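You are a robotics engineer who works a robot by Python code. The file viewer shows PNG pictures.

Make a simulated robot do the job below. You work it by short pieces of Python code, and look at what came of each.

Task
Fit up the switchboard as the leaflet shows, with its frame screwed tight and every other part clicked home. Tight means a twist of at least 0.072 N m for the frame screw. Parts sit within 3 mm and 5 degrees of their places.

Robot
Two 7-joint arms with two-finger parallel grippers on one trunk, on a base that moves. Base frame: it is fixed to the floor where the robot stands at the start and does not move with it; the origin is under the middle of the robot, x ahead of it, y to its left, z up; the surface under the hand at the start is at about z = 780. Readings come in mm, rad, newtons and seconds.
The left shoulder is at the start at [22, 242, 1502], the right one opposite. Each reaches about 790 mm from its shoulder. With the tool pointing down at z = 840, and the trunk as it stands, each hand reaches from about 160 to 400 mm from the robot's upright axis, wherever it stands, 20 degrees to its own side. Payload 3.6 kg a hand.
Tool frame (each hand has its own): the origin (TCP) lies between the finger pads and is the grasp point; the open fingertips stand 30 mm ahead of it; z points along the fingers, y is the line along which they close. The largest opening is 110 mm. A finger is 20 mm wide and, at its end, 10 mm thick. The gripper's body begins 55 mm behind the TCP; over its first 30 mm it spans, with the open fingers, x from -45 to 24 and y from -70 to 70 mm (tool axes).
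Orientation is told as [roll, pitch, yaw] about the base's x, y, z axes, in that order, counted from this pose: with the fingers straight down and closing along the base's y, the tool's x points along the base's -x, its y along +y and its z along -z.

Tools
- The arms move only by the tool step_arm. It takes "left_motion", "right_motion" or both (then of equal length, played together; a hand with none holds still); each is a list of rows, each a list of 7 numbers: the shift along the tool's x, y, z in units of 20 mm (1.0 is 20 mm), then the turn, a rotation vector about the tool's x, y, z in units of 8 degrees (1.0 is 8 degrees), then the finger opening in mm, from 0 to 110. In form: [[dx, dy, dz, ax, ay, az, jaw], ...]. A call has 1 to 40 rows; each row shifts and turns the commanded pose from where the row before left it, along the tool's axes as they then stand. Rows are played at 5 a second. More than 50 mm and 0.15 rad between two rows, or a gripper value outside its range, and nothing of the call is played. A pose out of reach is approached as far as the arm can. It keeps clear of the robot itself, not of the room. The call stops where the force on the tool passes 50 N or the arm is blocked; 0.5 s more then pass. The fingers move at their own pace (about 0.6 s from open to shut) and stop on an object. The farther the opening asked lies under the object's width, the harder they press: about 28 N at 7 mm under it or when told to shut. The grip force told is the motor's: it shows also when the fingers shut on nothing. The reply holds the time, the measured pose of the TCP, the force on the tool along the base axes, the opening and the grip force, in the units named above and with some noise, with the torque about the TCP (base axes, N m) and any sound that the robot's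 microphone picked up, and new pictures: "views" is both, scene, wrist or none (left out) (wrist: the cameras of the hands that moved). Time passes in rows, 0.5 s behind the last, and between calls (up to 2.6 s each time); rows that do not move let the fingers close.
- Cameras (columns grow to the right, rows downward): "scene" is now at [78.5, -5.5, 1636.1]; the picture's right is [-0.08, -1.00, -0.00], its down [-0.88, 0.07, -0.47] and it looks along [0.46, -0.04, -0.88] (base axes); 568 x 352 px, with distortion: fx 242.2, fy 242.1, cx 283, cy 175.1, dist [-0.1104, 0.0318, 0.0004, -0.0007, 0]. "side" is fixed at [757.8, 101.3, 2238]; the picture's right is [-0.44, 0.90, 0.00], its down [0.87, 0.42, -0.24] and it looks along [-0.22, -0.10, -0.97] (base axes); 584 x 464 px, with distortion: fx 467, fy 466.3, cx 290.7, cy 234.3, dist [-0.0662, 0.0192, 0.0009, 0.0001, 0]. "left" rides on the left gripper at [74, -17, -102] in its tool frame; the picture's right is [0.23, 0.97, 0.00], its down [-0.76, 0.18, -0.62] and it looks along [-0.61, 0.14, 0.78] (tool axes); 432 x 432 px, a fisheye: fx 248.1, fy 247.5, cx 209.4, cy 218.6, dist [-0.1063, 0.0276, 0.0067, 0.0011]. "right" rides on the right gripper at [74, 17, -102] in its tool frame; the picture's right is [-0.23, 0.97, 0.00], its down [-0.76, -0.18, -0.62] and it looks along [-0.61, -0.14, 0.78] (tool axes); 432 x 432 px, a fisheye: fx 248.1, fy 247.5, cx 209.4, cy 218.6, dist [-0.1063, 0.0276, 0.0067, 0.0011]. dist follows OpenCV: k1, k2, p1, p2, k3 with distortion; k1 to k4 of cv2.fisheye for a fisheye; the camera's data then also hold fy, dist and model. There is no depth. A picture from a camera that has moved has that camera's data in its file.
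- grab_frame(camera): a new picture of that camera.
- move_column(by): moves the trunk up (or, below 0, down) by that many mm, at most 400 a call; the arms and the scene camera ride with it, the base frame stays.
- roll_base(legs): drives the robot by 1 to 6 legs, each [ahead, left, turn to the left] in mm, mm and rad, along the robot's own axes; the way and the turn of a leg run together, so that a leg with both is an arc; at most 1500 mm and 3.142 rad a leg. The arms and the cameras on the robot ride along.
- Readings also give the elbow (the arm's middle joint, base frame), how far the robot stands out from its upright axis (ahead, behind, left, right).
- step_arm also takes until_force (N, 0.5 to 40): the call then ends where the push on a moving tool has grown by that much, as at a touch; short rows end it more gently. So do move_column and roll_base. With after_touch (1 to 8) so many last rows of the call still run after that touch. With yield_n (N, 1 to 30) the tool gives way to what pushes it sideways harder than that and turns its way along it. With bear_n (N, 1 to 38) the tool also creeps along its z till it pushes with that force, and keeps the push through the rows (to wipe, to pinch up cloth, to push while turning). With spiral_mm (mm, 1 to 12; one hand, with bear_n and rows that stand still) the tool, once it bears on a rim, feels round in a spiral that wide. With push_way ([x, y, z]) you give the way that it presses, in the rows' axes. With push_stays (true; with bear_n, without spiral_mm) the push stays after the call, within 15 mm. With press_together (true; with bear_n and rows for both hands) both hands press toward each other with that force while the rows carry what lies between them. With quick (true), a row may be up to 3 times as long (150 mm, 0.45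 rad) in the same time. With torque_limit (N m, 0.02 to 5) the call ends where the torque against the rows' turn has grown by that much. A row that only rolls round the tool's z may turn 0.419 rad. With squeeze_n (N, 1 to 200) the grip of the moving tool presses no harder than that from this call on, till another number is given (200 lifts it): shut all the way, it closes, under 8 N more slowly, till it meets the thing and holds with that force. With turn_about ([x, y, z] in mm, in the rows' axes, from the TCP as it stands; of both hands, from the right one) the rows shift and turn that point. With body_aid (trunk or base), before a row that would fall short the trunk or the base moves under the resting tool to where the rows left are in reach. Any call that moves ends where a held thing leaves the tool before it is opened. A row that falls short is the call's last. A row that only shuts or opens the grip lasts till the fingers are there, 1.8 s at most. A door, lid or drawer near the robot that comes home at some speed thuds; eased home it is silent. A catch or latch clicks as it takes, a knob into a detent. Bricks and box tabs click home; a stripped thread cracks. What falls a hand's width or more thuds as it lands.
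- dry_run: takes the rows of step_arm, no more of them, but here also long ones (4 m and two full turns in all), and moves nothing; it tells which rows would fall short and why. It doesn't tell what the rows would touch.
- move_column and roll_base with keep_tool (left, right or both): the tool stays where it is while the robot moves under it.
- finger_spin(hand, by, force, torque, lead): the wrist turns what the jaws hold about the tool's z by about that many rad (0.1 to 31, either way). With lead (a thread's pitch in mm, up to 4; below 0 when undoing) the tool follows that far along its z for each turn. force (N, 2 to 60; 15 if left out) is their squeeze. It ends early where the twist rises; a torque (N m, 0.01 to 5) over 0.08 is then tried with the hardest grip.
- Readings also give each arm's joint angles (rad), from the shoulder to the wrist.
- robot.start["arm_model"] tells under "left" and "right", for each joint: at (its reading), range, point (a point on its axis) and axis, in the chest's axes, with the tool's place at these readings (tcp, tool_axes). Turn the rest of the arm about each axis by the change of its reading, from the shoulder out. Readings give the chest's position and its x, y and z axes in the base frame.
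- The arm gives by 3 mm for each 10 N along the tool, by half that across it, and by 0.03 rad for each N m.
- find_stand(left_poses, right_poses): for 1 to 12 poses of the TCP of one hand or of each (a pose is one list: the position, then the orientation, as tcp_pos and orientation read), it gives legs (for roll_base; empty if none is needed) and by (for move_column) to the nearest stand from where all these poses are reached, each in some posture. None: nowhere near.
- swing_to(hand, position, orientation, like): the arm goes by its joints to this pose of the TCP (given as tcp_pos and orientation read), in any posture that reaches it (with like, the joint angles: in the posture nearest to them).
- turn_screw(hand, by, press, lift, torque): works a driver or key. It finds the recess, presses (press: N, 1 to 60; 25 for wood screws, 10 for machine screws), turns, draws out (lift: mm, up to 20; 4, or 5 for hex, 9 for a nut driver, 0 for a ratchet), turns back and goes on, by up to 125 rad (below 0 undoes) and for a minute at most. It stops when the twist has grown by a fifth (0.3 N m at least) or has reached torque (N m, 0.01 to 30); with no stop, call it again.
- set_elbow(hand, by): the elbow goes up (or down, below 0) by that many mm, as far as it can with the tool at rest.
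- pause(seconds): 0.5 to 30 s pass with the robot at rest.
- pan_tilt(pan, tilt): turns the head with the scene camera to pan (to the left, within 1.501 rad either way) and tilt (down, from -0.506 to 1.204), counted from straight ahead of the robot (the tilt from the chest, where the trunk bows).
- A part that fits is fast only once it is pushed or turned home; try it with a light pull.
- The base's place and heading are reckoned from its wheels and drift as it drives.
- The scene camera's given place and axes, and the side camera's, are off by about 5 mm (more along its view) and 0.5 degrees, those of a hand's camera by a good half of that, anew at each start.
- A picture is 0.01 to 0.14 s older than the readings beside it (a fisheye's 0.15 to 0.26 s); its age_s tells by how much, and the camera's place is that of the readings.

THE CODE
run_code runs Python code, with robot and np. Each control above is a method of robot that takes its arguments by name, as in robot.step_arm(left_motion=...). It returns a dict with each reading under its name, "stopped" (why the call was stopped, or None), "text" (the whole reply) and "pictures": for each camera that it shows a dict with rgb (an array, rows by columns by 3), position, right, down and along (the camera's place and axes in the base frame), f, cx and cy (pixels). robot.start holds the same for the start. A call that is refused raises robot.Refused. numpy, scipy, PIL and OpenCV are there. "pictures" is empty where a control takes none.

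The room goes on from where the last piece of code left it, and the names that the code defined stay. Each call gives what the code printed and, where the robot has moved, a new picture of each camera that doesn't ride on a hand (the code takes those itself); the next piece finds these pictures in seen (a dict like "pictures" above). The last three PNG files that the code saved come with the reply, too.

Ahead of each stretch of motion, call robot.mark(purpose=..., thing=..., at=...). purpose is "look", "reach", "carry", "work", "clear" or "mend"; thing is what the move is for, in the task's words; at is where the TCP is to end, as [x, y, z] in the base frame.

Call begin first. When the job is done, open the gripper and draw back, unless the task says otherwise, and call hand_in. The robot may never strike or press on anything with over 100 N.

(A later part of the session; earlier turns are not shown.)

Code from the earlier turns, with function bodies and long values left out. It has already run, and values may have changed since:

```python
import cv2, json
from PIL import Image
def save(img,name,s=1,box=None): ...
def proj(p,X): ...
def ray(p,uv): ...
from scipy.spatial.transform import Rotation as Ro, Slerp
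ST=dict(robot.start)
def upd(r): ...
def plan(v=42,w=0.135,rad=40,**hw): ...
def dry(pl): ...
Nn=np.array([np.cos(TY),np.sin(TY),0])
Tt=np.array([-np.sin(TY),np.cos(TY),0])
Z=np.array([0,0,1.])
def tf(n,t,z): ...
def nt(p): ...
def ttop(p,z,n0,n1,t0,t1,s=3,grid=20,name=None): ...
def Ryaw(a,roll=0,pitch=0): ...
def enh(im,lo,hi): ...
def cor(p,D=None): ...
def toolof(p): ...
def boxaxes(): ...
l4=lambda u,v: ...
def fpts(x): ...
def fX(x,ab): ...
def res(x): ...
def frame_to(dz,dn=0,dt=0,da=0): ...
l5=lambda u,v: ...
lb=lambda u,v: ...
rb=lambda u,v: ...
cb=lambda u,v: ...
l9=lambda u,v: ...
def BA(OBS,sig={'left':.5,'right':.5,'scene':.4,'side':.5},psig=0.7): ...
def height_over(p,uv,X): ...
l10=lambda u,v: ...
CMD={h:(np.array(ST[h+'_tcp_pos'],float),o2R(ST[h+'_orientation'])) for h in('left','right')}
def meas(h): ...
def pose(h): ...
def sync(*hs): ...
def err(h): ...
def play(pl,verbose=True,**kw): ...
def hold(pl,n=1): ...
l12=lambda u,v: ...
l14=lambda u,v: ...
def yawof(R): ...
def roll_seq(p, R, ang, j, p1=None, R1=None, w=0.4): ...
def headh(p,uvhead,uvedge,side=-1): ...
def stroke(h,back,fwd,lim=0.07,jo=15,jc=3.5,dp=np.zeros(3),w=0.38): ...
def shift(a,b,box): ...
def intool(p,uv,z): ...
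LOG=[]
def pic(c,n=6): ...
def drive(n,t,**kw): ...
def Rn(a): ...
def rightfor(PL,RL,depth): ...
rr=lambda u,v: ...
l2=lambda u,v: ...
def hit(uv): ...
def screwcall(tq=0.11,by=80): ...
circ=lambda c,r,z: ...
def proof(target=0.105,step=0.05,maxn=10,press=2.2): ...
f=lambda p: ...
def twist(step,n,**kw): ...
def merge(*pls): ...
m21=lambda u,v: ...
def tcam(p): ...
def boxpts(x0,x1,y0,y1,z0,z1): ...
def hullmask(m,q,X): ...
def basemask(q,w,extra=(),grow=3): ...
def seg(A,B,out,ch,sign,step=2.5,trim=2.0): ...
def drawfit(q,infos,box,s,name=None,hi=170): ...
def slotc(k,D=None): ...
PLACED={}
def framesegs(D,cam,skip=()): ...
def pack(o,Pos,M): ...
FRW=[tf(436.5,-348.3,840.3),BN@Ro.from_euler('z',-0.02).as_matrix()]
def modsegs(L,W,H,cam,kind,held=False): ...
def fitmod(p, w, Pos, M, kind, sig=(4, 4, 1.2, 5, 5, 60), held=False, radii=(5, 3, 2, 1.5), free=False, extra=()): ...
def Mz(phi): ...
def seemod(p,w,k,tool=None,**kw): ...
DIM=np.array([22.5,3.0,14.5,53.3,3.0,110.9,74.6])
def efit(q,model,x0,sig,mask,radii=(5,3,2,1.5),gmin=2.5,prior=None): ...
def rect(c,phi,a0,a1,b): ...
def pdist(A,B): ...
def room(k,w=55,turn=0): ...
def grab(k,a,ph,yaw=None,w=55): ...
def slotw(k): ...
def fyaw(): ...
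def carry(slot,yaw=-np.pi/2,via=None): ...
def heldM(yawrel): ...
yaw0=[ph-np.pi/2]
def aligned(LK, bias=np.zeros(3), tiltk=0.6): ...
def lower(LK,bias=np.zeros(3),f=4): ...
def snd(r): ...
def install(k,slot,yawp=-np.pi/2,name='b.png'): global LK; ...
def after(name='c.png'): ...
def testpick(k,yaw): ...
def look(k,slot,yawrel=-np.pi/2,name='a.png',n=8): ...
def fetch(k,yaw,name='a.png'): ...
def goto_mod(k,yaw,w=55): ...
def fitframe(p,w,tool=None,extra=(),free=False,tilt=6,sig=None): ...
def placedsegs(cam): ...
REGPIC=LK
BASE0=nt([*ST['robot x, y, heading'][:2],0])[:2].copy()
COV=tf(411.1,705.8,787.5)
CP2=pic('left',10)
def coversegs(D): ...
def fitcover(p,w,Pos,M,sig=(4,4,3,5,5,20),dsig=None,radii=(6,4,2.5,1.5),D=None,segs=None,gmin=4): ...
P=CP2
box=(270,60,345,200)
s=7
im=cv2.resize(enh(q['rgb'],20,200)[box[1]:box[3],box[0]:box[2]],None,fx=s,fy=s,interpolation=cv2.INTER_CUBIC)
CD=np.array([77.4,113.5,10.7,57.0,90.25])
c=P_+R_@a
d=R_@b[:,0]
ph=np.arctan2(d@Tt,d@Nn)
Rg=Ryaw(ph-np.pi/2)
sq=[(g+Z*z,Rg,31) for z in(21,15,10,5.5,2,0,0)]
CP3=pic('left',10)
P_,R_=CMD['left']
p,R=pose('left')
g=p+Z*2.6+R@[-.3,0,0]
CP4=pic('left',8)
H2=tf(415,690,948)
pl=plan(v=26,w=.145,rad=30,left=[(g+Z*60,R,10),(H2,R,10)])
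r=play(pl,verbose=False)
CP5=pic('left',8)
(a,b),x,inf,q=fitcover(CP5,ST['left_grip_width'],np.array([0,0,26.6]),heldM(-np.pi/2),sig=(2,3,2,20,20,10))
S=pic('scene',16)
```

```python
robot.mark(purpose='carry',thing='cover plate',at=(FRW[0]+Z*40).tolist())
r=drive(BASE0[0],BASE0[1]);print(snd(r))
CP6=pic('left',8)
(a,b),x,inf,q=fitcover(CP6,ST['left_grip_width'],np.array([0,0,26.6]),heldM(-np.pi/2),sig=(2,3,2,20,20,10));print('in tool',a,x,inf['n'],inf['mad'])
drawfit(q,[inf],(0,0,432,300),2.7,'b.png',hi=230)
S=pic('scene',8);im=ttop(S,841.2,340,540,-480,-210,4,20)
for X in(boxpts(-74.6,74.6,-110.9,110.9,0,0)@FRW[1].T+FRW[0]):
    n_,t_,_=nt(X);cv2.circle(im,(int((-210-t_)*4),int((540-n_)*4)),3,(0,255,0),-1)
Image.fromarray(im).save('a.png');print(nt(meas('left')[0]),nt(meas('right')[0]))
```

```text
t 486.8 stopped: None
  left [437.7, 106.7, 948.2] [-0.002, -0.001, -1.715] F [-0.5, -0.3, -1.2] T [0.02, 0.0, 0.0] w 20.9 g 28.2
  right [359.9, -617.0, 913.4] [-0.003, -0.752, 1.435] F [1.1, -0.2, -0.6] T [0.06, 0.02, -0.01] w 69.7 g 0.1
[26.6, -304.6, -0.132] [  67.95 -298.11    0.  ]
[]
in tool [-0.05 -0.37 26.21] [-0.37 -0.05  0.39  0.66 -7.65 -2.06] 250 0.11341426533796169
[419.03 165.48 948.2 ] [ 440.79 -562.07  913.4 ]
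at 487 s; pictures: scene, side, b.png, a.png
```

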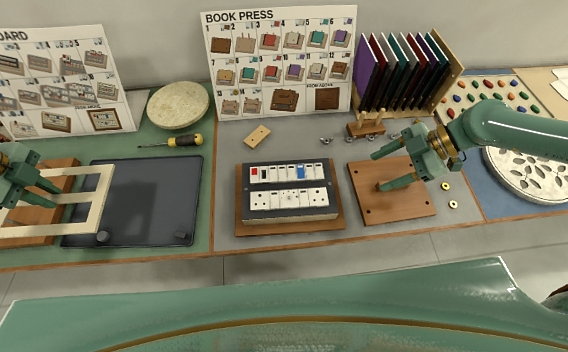

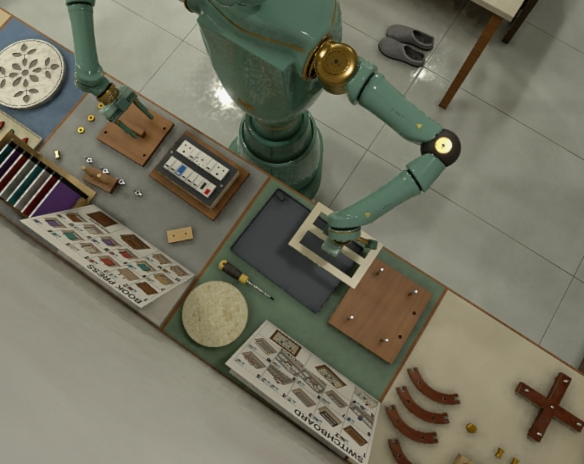

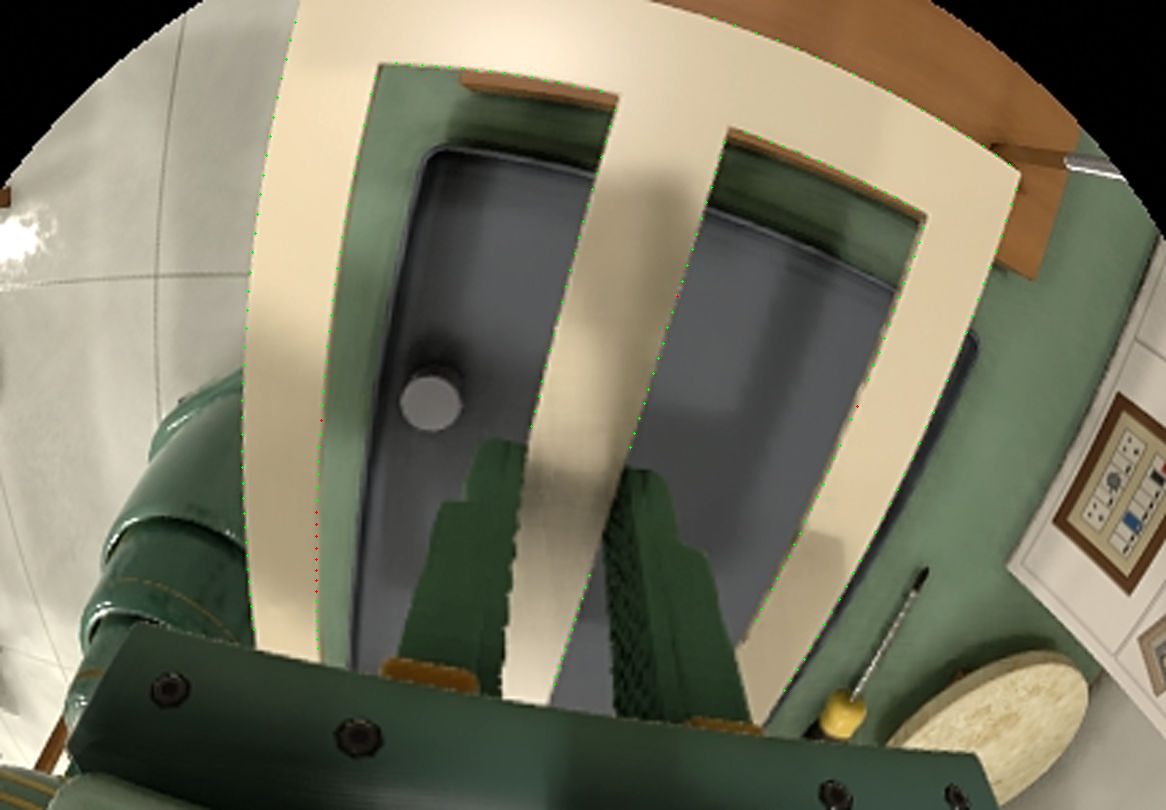

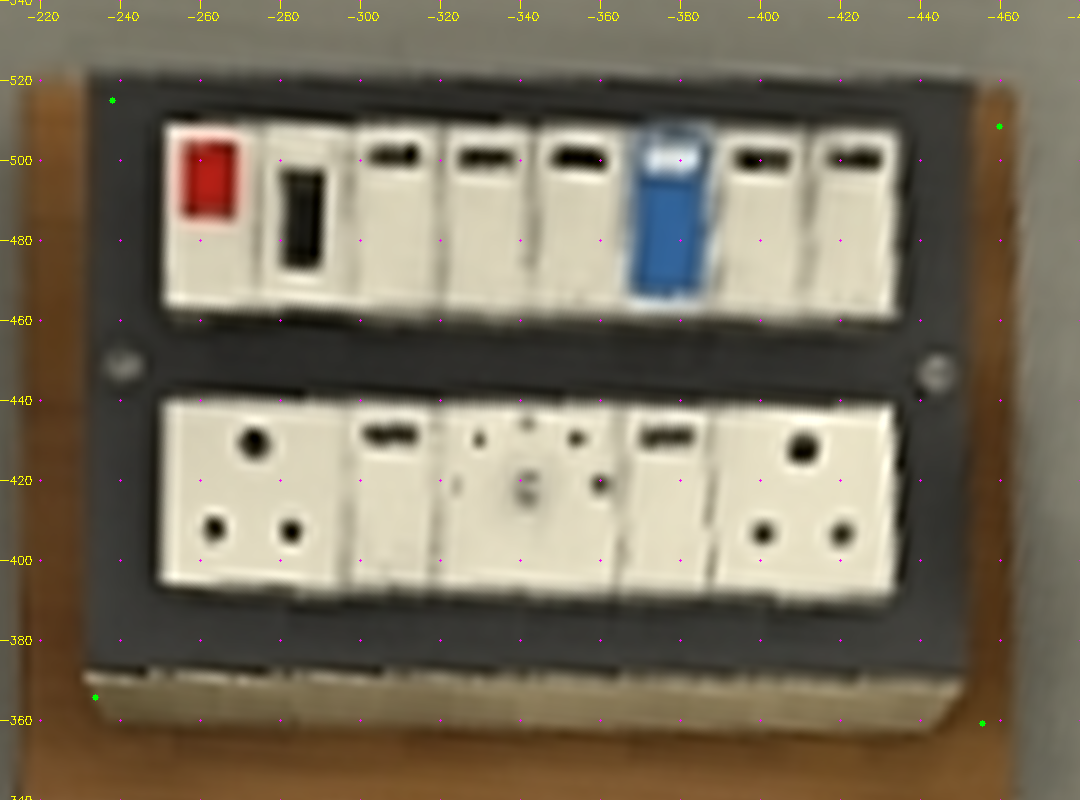

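```python
Rold=[p for p in LOG if p['cam']=='right'][-1];print(Rold['t']);Rnew=pic('right',10)
FRW0=(FRW[0].copy(),FRW[1].copy())
def fitframe_r(p,w,tool,F0,sig,radii=(5,3,2,1.5),extra=(),segs=None):
    q=tcam(p);P_,R_=tool;Pos=R_.T@(F0[0]-P_);M=R_.T@F0[1];cam=M.T@(q['position']-Pos)
    mask=basemask(q,w,list(extra));o0=segs(cam) if segs else framesegs(DIM,cam,PLACED)+placedsegs(cam);A=pack(o0,0,np.eye(3))
    def pm(x):return Pos+M@x[:3],M@Ro.from_rotvec(x[3:6]/1000).as_matrix()
    def model(x):
        a,b=pm(x);return A[0]@b.T+a,A[1]@b.T,A[2]@b.T,A[3],A[4]
    x,inf=efit(q,model,np.zeros(6),sig,mask,radii);return pm(x),x,inf,q
ims=[]
for P,F0 in[(cor(Rold),FRW0),(Rnew,(FRW0[0]+tf(6,4,0),Mz(-.018)))]:
    tl=toolof(P);(a,b),x,inf,q=fitframe_r(P,70,tl,F0,(5,5,2,5,5,20),radii=(7,5,3,2));d=tl[1]@b[:,0]
    print(nt(tl[0]+tl[1]@a),np.arctan2(d@Tt,d@Nn),x,inf['n'],inf['mad']);ims.append(drawfit(q,[inf],(130,100,320,230),5,None,hi=230))
Image.fromarray(np.vstack(ims)).save('a.png')
```

```text
464.7
[ 439.37 -345.6   838.91] -0.026895435947928824 [ 2.34  1.36 -2.29  1.38 -0.45  2.1 ] 198 0.13238126998897448
[ 448.1  -344.51  839.87] -0.01264249070576532 [ 5.13 -1.52 -1.33  0.08  1.79  5.36] 290 0.17583330865148858
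at 487 s; pictures: a.png
```

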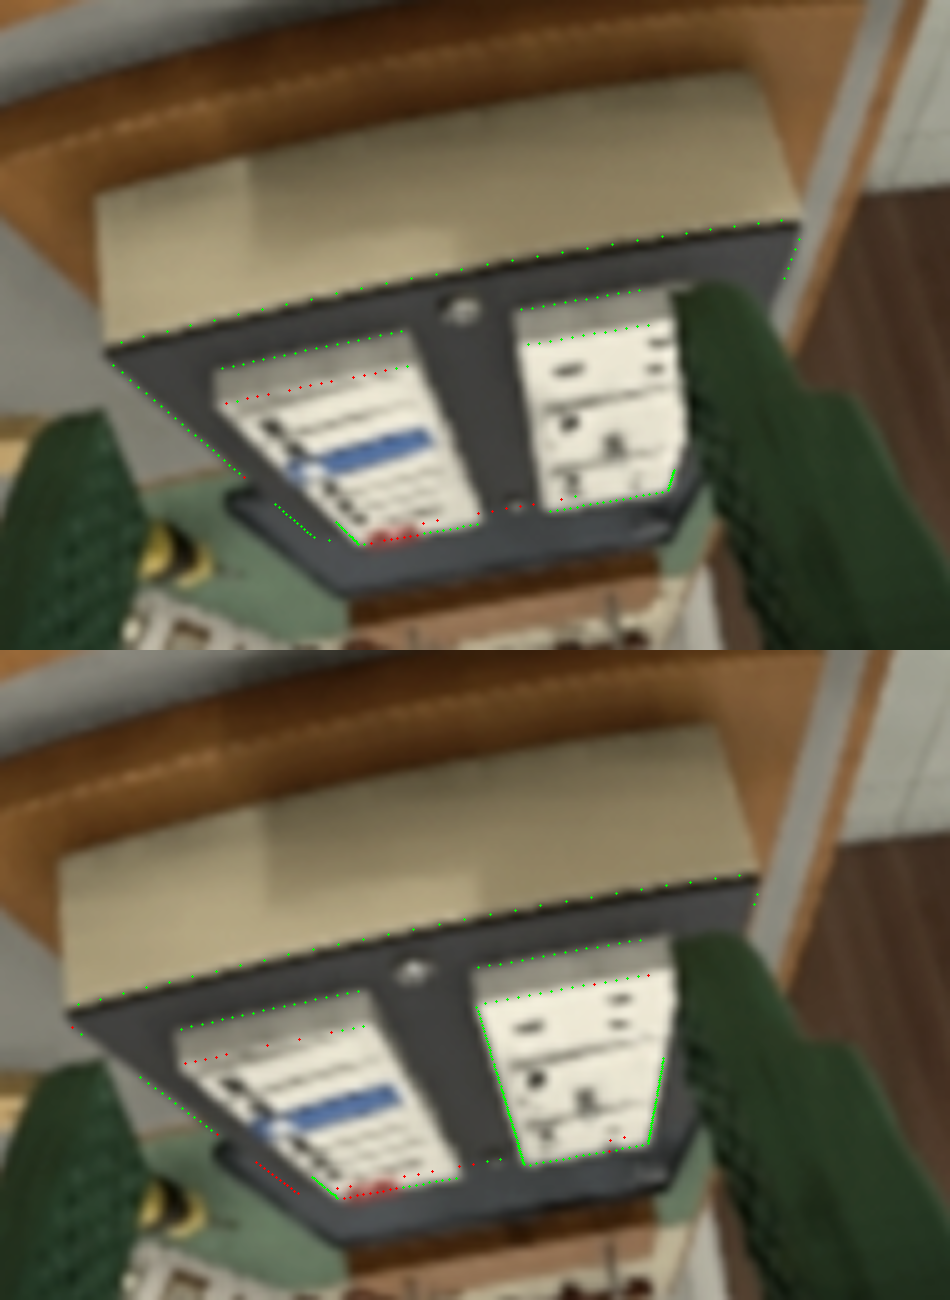

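```python
FRW[0]=FRW0[0]+tf(8.7,1.1,0);FRW[1]=Mz(-.029+.0142);print(nt(FRW[0]),fyaw())
CA=(a_c,b_c)=fitcover(CP6,20.9,np.array([0,0,26.6]),heldM(-np.pi/2),sig=(2,3,2,20,20,10))[0]
Rs=FRW[1]@b_c.T;hv=FRW[0]+Z*32.6-Rs@a_c;print(nt(hv),1000*nt(Ro.from_matrix(Rs@Ryaw(fyaw()-np.pi/2).T).as_rotvec()))
Rs=Ro.from_rotvec(.6*Ro.from_matrix(Rs@Ryaw(fyaw()-np.pi/2).T).as_rotvec()).as_matrix()@Ryaw(fyaw()-np.pi/2)
robot.mark(purpose='carry',thing='cover plate',at=(FRW[0]+Z*38).tolist())
pl=plan(v=36,w=.1,rad=35,left=[(hv+Z*32+tf(0,20,0),Rs,10),(hv+Z*8,Rs,10),(hv,Rs,10)]);hold(pl,3);print(dry(pl))
r=play(pl,verbose=False);print(len(pl['left']),r['stopped'],snd(r),nt(meas('left')[0]),*err('left'),nt(ST['left_ft_force']),ST['left_grip_width']);yaw0[0]=fyaw()-np.pi/2
def covermask(a,b):
    HW,HL,v0,v1,wl=CD;ex=[]
    ys=np.linspace(-HL,HL,20)
    for y0,y1 in zip(ys[:-1],ys[1:]):
        ex+=[boxpts(-v0,v0,y0,y1,-2.5,0)]
        for s in(1,-1):ex+=[boxpts(s*v1,s*HW,y0,y1,-2.5,0),boxpts(s*(HW-2.5),s*HW,y0,y1,-7.5,0)]
    xs=np.linspace(-HW,HW,14)
    for x0,x1 in zip(xs[:-1],xs[1:]):
        for s in(1,-1):ex+=[boxpts(x0,x1,s*wl,s*HL,-2.5,0),boxpts(x0,x1,s*(HL-2.5),s*HL,-7.5,0)]
    return [X@b.T+a for X in ex]
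def lookcover(name='b.png',n=10,P=None,radii=(6,4,2.5,1.5),sig=(4,4,1.5,5,5,15)):
    P=P or pic('left',n);w=ST['left_grip_width']
    (a,b),x,i1,q=fitcover(P,w,CA[0],CA[1],sig=(.5,.5,.4,3,3,3),radii=(2.5,1.5,1.2))
    (fa,fb),xf,i2,q=fitframe_r(P,w,P['cmd'],FRW,sig,radii,extra=covermask(a,b),segs=placedsegs)
    d=fb.T@(fa-a);rot=Ro.from_matrix(fb.T@b).as_rotvec()*1000
    print('cover in hand',a,x[3:],i1['n'],round(i1['mad'],2),'| frame',xf,i2['n'],round(i2['mad'],2));print('frame minus cover top',d,'cover tilt/yaw vs frame',rot)
    drawfit(q,[i1,i2],(70,10,400,280),3.6,name,hi=240)
    return dict(p=P,a=a,b=b,fa=fa,fb=fb,d=d,rot=rot,cmd=P['cmd'],i2=i2,q=q)
LC=lookcover()
Rr=pic('right',8);save(Rr['rgb'].astype(np.uint8),'a.png',5,(120,100,330,250))
```

```text
[ 445.7 -345.8  841.2] -0.014800000000000002
[ 446.27 -345.74  900.01] [-0.55  7.66  2.06]
every row is in reach
20 None [] [ 444.39 -345.04  901.2 ] [-1.89  0.7   1.19] [-5.57  2.48  0.35] [-1.06 -0.35 -0.5 ] 20.9
cover in hand [-0.28 -0.21 26.34] [2.9  2.36 0.93] 222 0.13 | frame [ 2.86  0.33 -0.01  1.35 -0.09  3.51] 92 0.12
frame minus cover top [  2.62   0.5  -32.49] cover tilt/yaw vs frame [ 1.81 -0.62 -3.4 ]
at 491 s; pictures: scene, side, b.png, a.png
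```

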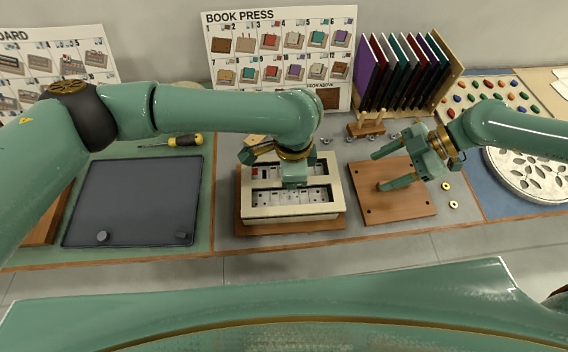

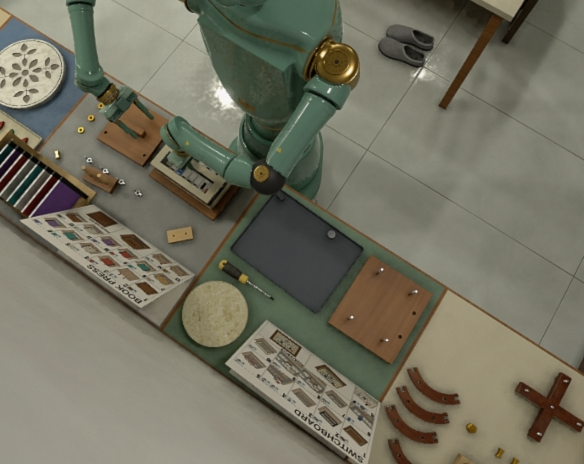

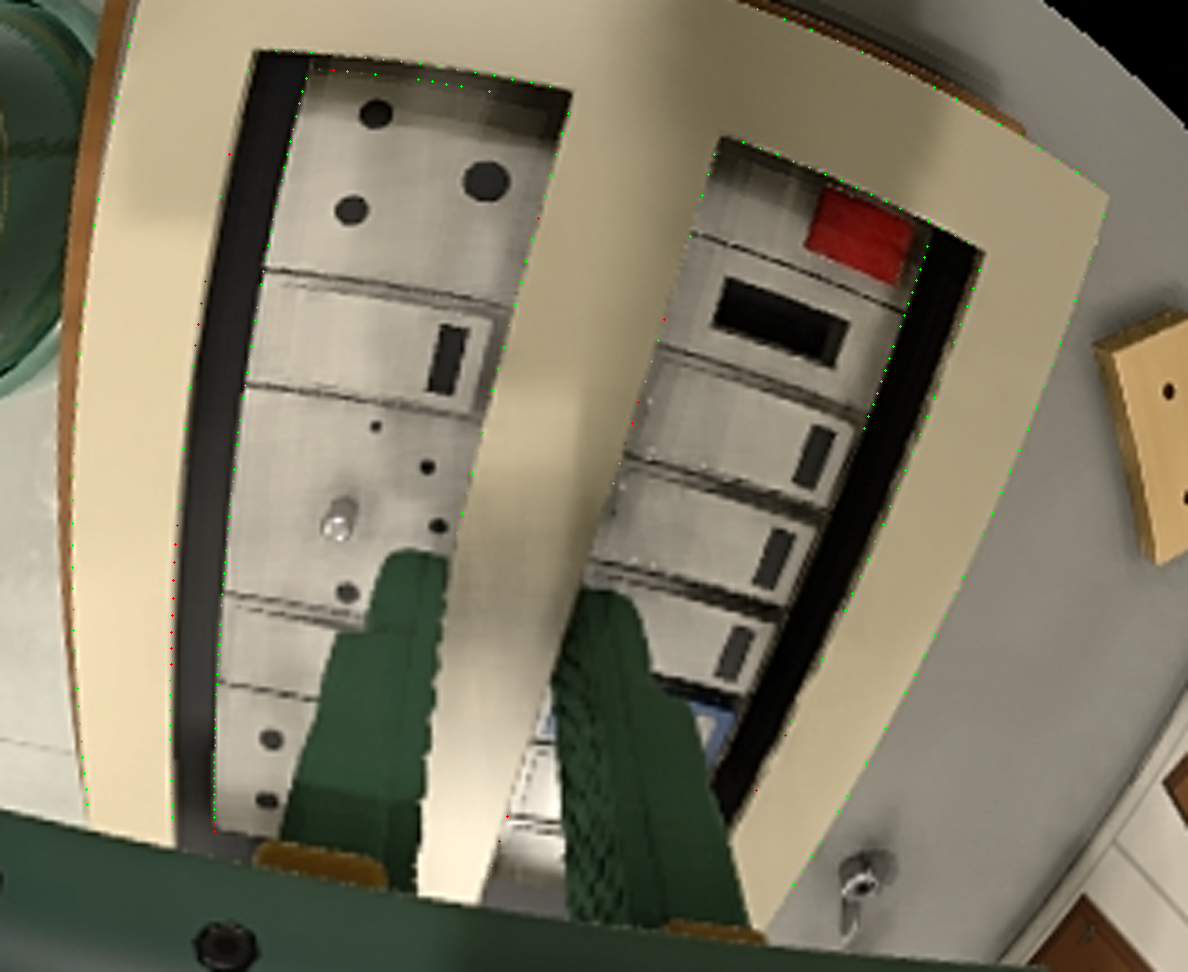

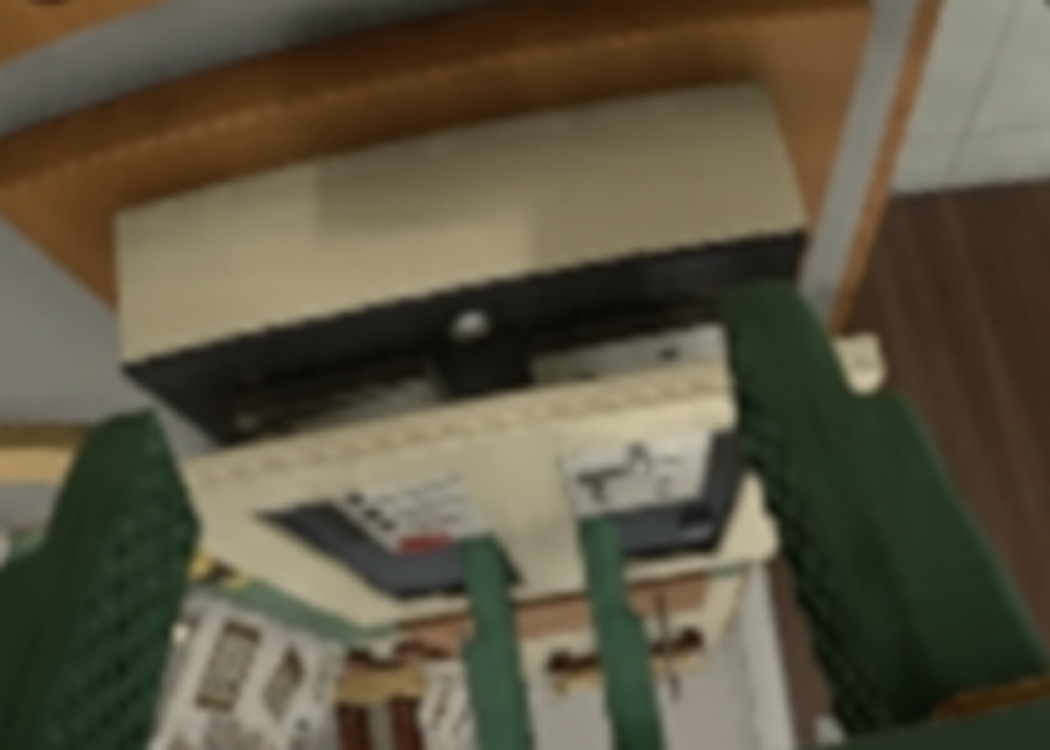

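```python
def blob(q,uv,rad):
    L=q['rgb'].astype(float).mean(2);uv=np.array(uv,float)
    for _ in range(4):
        u0,v0=np.round(uv).astype(int);k=int(rad+4);yy,xx=np.mgrid[v0-k:v0+k+1,u0-k:u0+k+1];W=L[yy,xx];rr=np.hypot(xx-uv[0],yy-uv[1])
        ring=(rr>rad+1)&(rr<rad+2.6);A=np.c_[np.ones(ring.sum()),xx[ring]-uv[0],yy[ring]-uv[1]];co=np.linalg.lstsq(A,W[ring],rcond=None)[0]
        bg=co[0]+co[1]*(xx-uv[0])+co[2]*(yy-uv[1]);wt=np.clip(1-W/bg-.12,0,None)*(rr<=rad+1)
        uv=np.array([(wt*xx).sum(),(wt*yy).sum()])/wt.sum()
    return uv
def toframe(q,a,b,uv,z):
    d=np.array(ray(q,np.array([uv])))[0] if np.ndim(ray(q,np.array([uv])))>1 else ray(q,uv);o=b.T@(q['position']-a);d=b.T@d;return o+d*(z-o[2])/d[2]
Pref=[p for p in LOG if p['cam']=='left' and 467<p['t']<469][0];Pref=cor(Pref)
(ra,rb),x,inf,qr=fitframe_r(Pref,23,Pref['cmd'],FRW0,(3,3,1.5,6,6,15),segs=lambda c:[s for s in framesegs(DIM,c,PLACED)]+placedsegs(c));print(x,inf['n'],inf['mad'])
z38=lambda u,v:(60+u/3.8-.5,40+v/3.8-.5)
FE={}
for nm,uv,rad in[('h1',z38(620,61),5.5),('h2',z38(590,165),5.5),('h3',z38(735,147),7),('d1',z38(605,401),2.2),('d2',z38(657,446),2.5),('d4',z38(624,557),3),('d5',z38(559,573),3.2)]:
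    c=blob(qr,uv,rad);FE[nm]=toframe(qr,ra,rb,c,8.4);print(nm,FE[nm])
qq=tcam(REGPIC['p'])
for nm,uv,rad in[('h1',z38(622,75),5),('h2',z38(595,171),5),('h3',z38(727,155),6.3),('g1',z38(469,693),3.5),('g2',z38(455,754),3.3),('g3',z38(551,741),4.2)]:
    c=blob(qq,uv,rad);X=toframe(qq,REGPIC['fa'],REGPIC['fb'],c,8.4);print(nm,X)
    FE[nm]=(FE[nm]+X)/2 if nm in FE else X
z36=lambda u,v:(70+u/3.6-.5,10+v/3.6-.5)
for nm,uv,rad in[('h1',z36(376,114),5.2),('h2',z36(351,210),5),('h3',z36(486,181),7),('d1',z36(376,427),2),('d2',z36(428,467),2.4),('d5',z36(347,593),3.2),('g1',z36(272,739),3.5),('g2',z36(267,800),3.2)]:
    c=blob(LC['q'],uv,rad);print(nm,'now minus reference',toframe(LC['q'],LC['fa'],LC['fb'],c,8.4)-FE[nm])
```

```text
[-1.21  0.82  0.45 -2.75 -0.99 -0.09] 265 0.13655673108992614
h1 [-42.82  77.08   8.4 ]
h2 [-43.01  58.23   8.4 ]
h3 [-21.92  67.48   8.4 ]
d1 [-30.75  18.08   8.4 ]
d2 [-20.13  11.97   8.4 ]
d4 [-19.99 -10.9    8.4 ]
d5 [-30.51 -17.22   8.4 ]
h1 [-42.82  77.05   8.4 ]
h2 [-42.95  58.1    8.4 ]
h3 [-21.91  67.38   8.4 ]
g1 [-42.92 -58.07   8.4 ]
g2 [-42.86 -77.09   8.4 ]
g3 [-22.03 -67.62   8.4 ]
h1 now minus reference [-0.09  5.06  0.  ]
h2 now minus reference [-0.12  4.86  0.  ]
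h3 now minus reference [-0.06  4.86  0.  ]
d1 now minus reference [-0.29  4.82  0.  ]
d2 now minus reference [-0.23  4.71  0.  ]
d5 now minus reference [-0.33  4.75  0.  ]
g1 now minus reference [-0.14  5.43  0.  ]
g2 now minus reference [-0.25  5.71  0.  ]
at 491 s; pictures: none, as the robot has not moved
```

```python
HOLES=[((-42.9,77.05),2.85),((-42.9,58.1),2.85),((-21.95,67.5),3.8),((-42.9,-58.1),2.85),((-42.9,-77.05),2.85),((-21.95,-67.5),3.8)]
def topsegs(cam):
    o=[s for s in placedsegs(cam) if abs(s[2][0])>.5 and s[0][2]>4]
    for (x_,y_),rr in HOLES:
        for an in np.linspace(0,2*np.pi,16,endpoint=False):
            e=np.array([np.cos(an),np.sin(an),0]);o.append((np.array([x_,y_,8.4])+e*rr,np.array([-e[1],e[0],0]),e,'L',1))
    return o
def lookcover(name='b.png',n=10,P=None,radii=(3,2.5,1.5,1.2),sig=(4,4,1.5,5,5,15),F0=None):
    P=P or pic('left',n);w=ST['left_grip_width']
    (a,b),x,i1,q=fitcover(P,w,CA[0],CA[1],sig=(.5,.5,.4,3,3,3),radii=(2.5,1.5,1.2))
    (fa,fb),xf,i2,q=fitframe_r(P,w,P['cmd'],F0 or FRW,sig,radii,extra=covermask(a,b),segs=topsegs)
    d=fb.T@(fa-a);rot=Ro.from_matrix(fb.T@b).as_rotvec()*1000
    print('cover in hand',a,x[3:],i1['n'],round(i1['mad'],2),'| frame',xf,i2['n'],round(i2['mad'],2));print('frame minus cover top',d,'cover tilt/yaw vs frame',rot)
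    drawfit(q,[i1,i2],(70,10,400,280),3.6,name,hi=240)
    return dict(p=P,a=a,b=b,fa=fa,fb=fb,d=d,rot=rot,cmd=P['cmd'],i2=i2,q=q)
FRW[0]=FRW[0]+tf(2.6,5.2,0);FRW[1]=Mz(fyaw()+.0035)
LC=lookcover(P=LC['p'])
for (x_,y_),rr in HOLES:
    uv=proj(LC['q'],(LC['fa']+LC['fb']@[x_,y_,8.4])[None])[0]
    if y_>0 or x_<-30:print((x_,y_),toframe(LC['q'],LC['fa'],LC['fb'],blob(LC['q'],uv,rr*1.8 if y_>0 else 3.4),8.4)-[x_,y_,8.4])
```

```text
cover in hand [-0.28 -0.21 26.34] [2.9  2.36 0.93] 222 0.13 | frame [ 0.26  0.01 -0.13  2.89 -2.42 -0.15] 131 0.17
frame minus cover top [  2.49   5.36 -32.62] cover tilt/yaw vs frame [ 0.27  1.71 -3.25]
(-42.9, 77.05) [0.04 0.17 0.  ]
(-42.9, 58.1) [-0.15  0.01  0.  ]
(-21.95, 67.5) [ 0.04 -0.11  0.  ]
(-42.9, -58.1) [-0.12  0.29  0.  ]
(-42.9, -77.05) [-0.19  0.44  0.  ]
at 491 s; pictures: b.png
```

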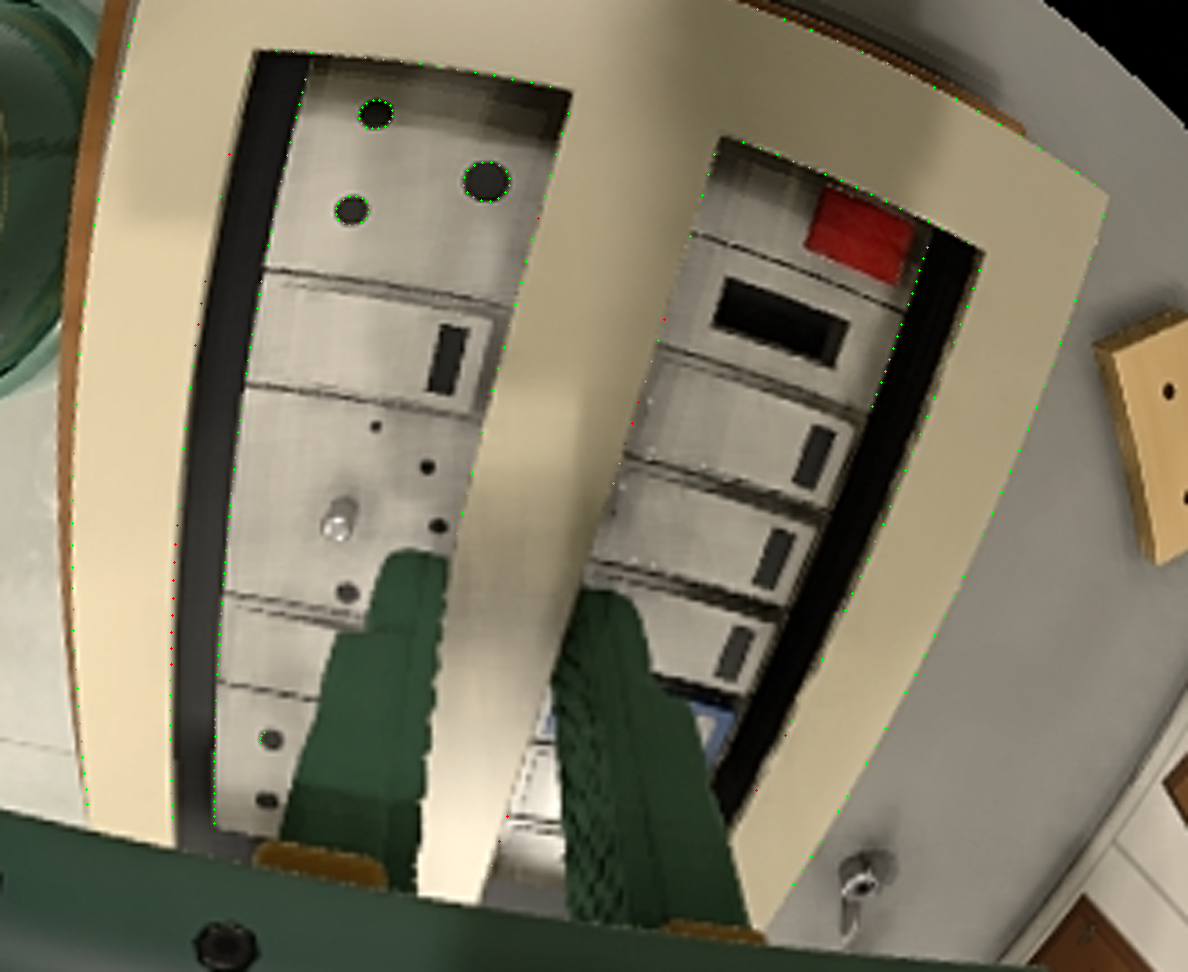

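```python
def coverpose(LC,h,bias=np.zeros(2),tiltk=.7):
    P_,R_=LC['cmd'];Fw=R_@LC['fb'];rv=LC['rot']/1000*[tiltk,tiltk,1];R1_=Ro.from_rotvec(-Fw@rv).as_matrix()@R_
    top=P_+R_@LC['a'];d=LC['d'];tgt=top+Fw[:,0]*(d[0]+bias[0])+Fw[:,1]*(d[1]+bias[1])+Z*(d[2]+h)
    return tgt-R1_@LC['a'],R1_
q_,R1=coverpose(LC,15.4);p,R=pose('left')
robot.mark(purpose='carry',thing='cover plate',at=(q_-Z*1.5).tolist())
sq=[(p+(q_-p)*[.6,.6,.15],R1,10),(q_+Z*10.5,R1,10),(q_+Z*6,R1,10),(q_+Z*2.5,R1,10),(q_,R1,10),(q_,R1,10),(q_,R1,10)]
r=play({'left':sq},verbose=False,until_force=2.5);print(r['stopped'],snd(r),nt(meas('left')[0]),*err('left'),nt(ST['left_ft_force']),ST['left_grip_width'])
LC2=lookcover()
save(enh(LC2['p']['rgb'],0,220),'a.png',3.6,(70,10,400,280))
```

```text
None [] [ 447.36 -341.71  883.6 ] [-1.43 -1.3   0.79] [-5.37  3.68 -2.89] [-0.37  0.45 -0.9 ] 20.9
cover in hand [-0.2  -0.29 26.32] [2.15 1.25 0.5 ] 243 0.08 | frame [-0.21  0.26  0.46  3.9  -1.38  2.47] 65 0.08
frame minus cover top [ -0.34   0.21 -14.83] cover tilt/yaw vs frame [-1.69 -1.64 -3.04]
at 492 s; pictures: scene, side, b.png, a.png
```

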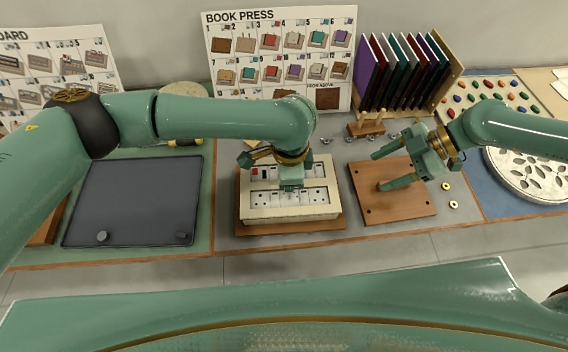

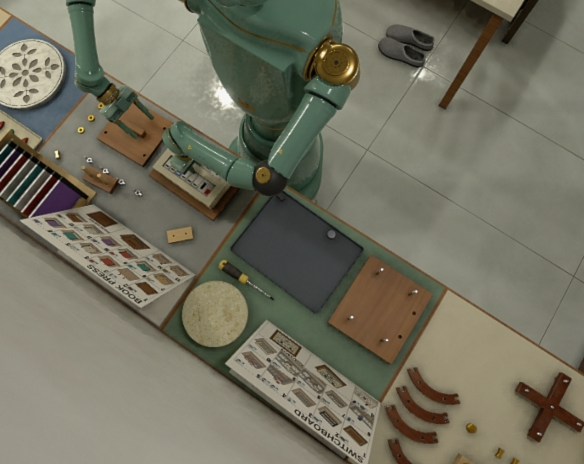

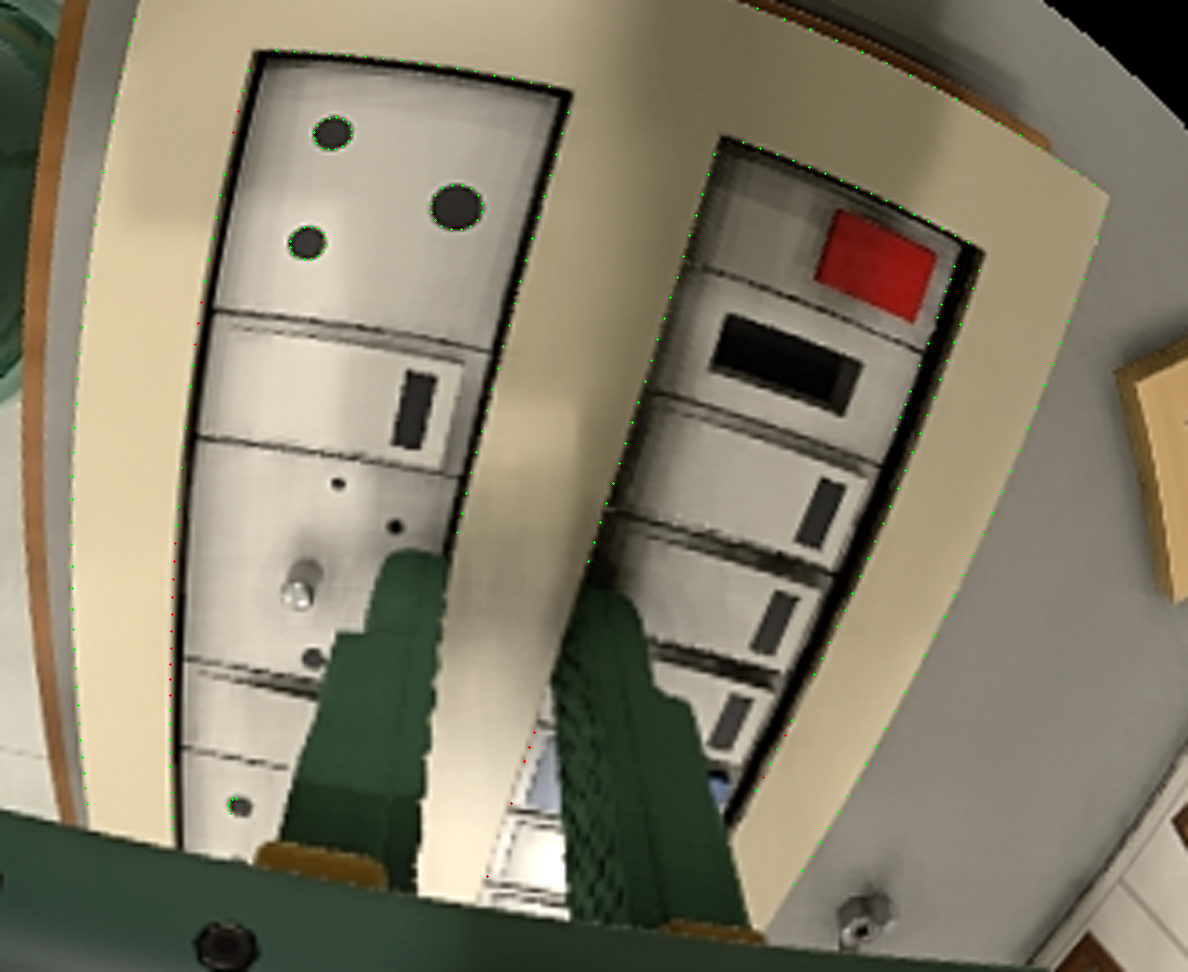

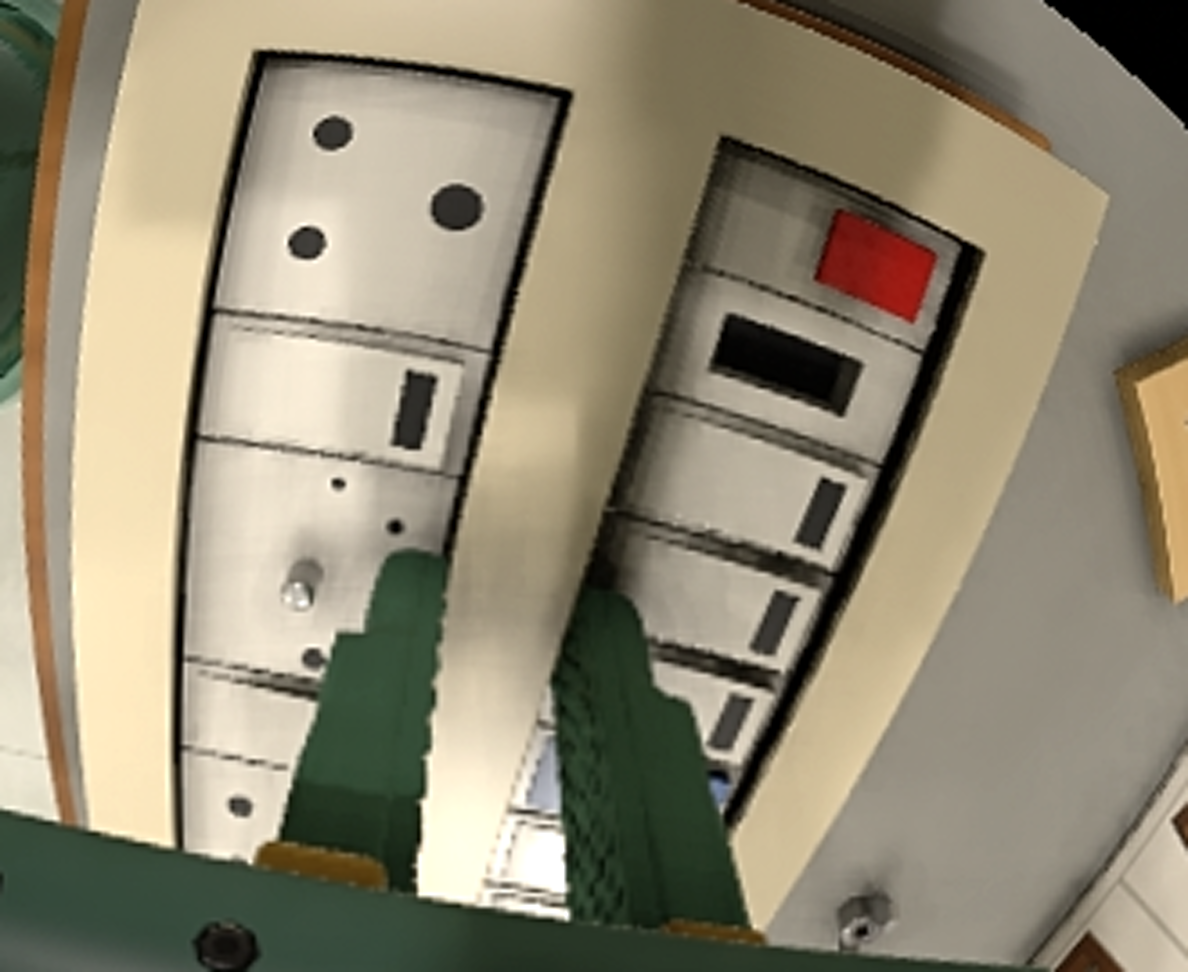

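```python
q_,R1=coverpose(LC2,13.7,tiltk=.5)
r=play({'left':[(q_+Z*.5,R1,10),(q_,R1,10),(q_,R1,10)]},verbose=False,until_force=2);print(r['stopped'],snd(r),nt(ST['left_ft_force']),nt(ST['left_wrist_torque']))
LC3=lookcover()
ok=np.abs(LC3['d'][:2]).max()<.45 and abs(LC3['rot'][2])<3
print('ok',ok)
if ok:
    p,R=pose('left')
    r=play({'left':[(p,R,27)]},verbose=False);print(r['stopped'],snd(r),ST['left_grip_width'],nt(ST['left_ft_force']))
    L=pic('left',10);save(enh(L['rgb'],0,220),'a.png',3.6,(70,10,400,280))
    Rr=pic('right',8);save(Rr['rgb'].astype(np.uint8),'c.png',5,(120,100,330,250))
```

```text
None [] [-0.11  0.79 -1.3 ] [0.02 0.02 0.01]
cover in hand [-0.21 -0.26 26.33] [2.19 2.03 0.18] 249 0.08 | frame [ 0.19 -0.18 -0.51 -0.59 -1.15 -1.45] 62 0.14
frame minus cover top [  0.37  -0.37 -14.67] cover tilt/yaw vs frame [ 3.7  -0.26  3.59]
ok False
at 493 s; pictures: scene, side, b.png
```

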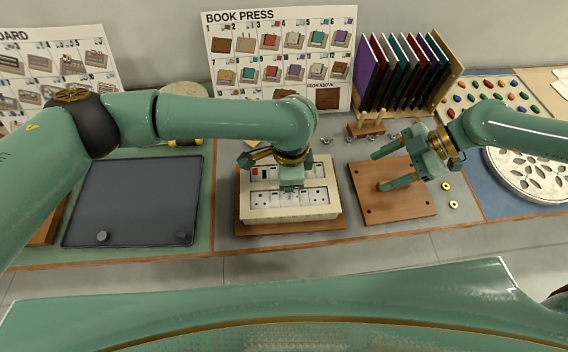

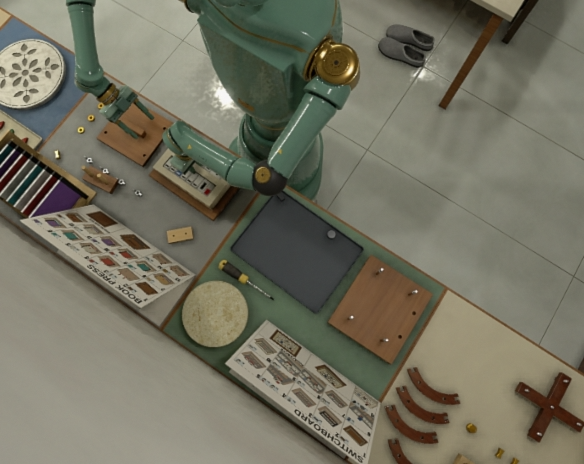

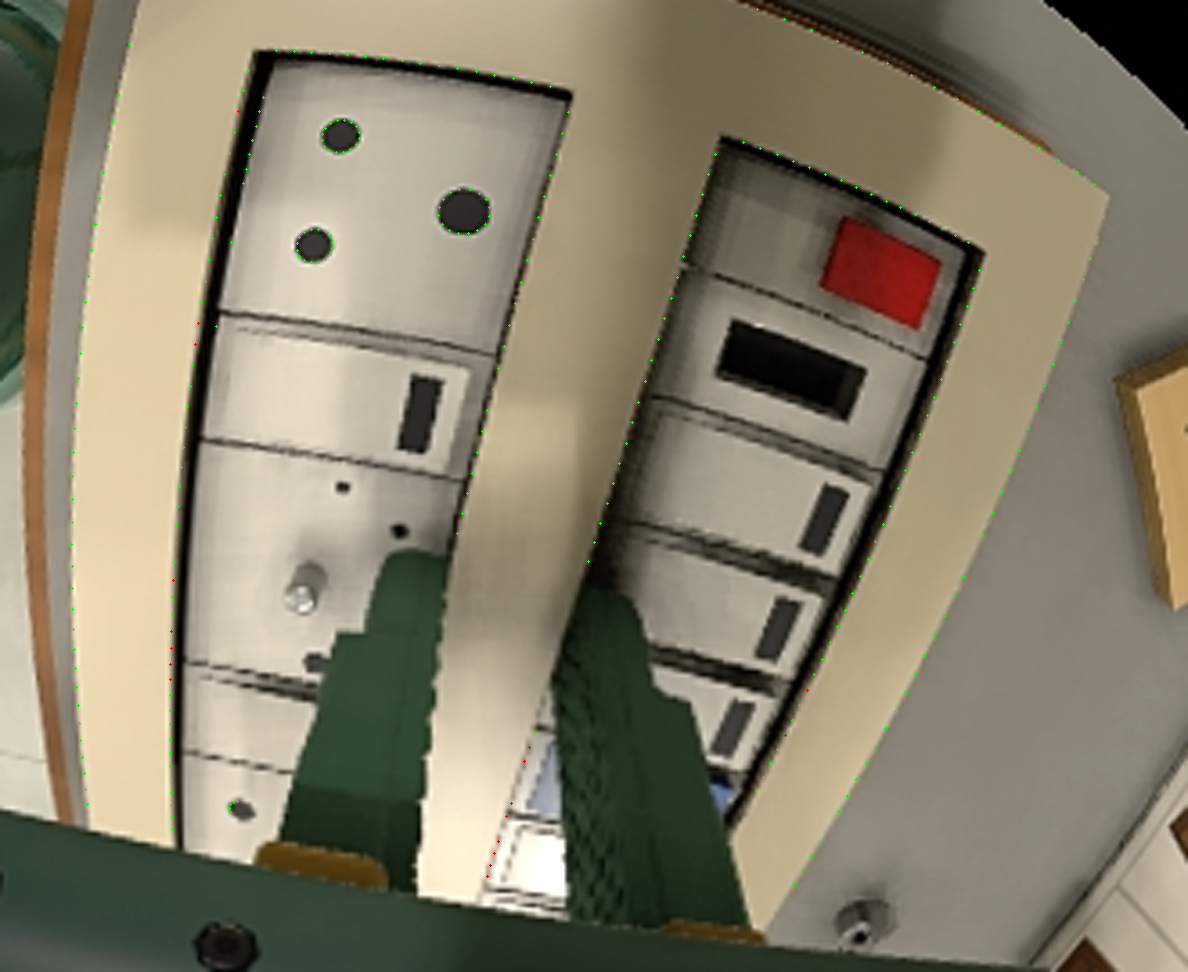

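```python
q_,R1=coverpose(LC3,13.5,tiltk=.4);p,R=pose('left')
q_=p+(q_-p)*[.7,.7,1];R1=Ro.from_rotvec(.7*Ro.from_matrix(R1@R.T).as_rotvec()).as_matrix()@R
r=play({'left':[(q_,R1,10),(q_,R1,10),(q_,R1,10)]},verbose=False,until_force=2);print(r['stopped'],snd(r),nt(ST['left_ft_force']),nt(ST['left_wrist_torque']))
LC4=lookcover()
mis=abs(LC4['d'][0])+abs(LC4['rot'][2])*.09;ok=mis<.5 and abs(LC4['d'][1])<.4
print('ok',ok,mis)
if ok:
    p,R=pose('left')
    r=play({'left':[(p,R,27)]},verbose=False);print(r['stopped'],snd(r),ST['left_grip_width'],nt(ST['left_ft_force']))
    L=pic('left',10);save(enh(L['rgb'],0,220),'a.png',3.6,(70,10,400,280))
    Rr=pic('right',8);save(Rr['rgb'].astype(np.uint8),'c.png',5,(120,100,330,250))
```

```text
None [] [-0.99  0.57 -1.  ] [-0.    0.01  0.  ]
cover in hand [-0.19 -0.28 26.3 ] [1.74 1.27 0.32] 243 0.08 | frame [-0.23 -0.34 -0.56  0.55 -0.49 -4.06] 54 0.06
frame minus cover top [ -0.27  -0.29 -13.58] cover tilt/yaw vs frame [ 1.07 -1.61  3.83]
ok False 0.6115022235997645
at 494 s; pictures: scene, side, b.png
```

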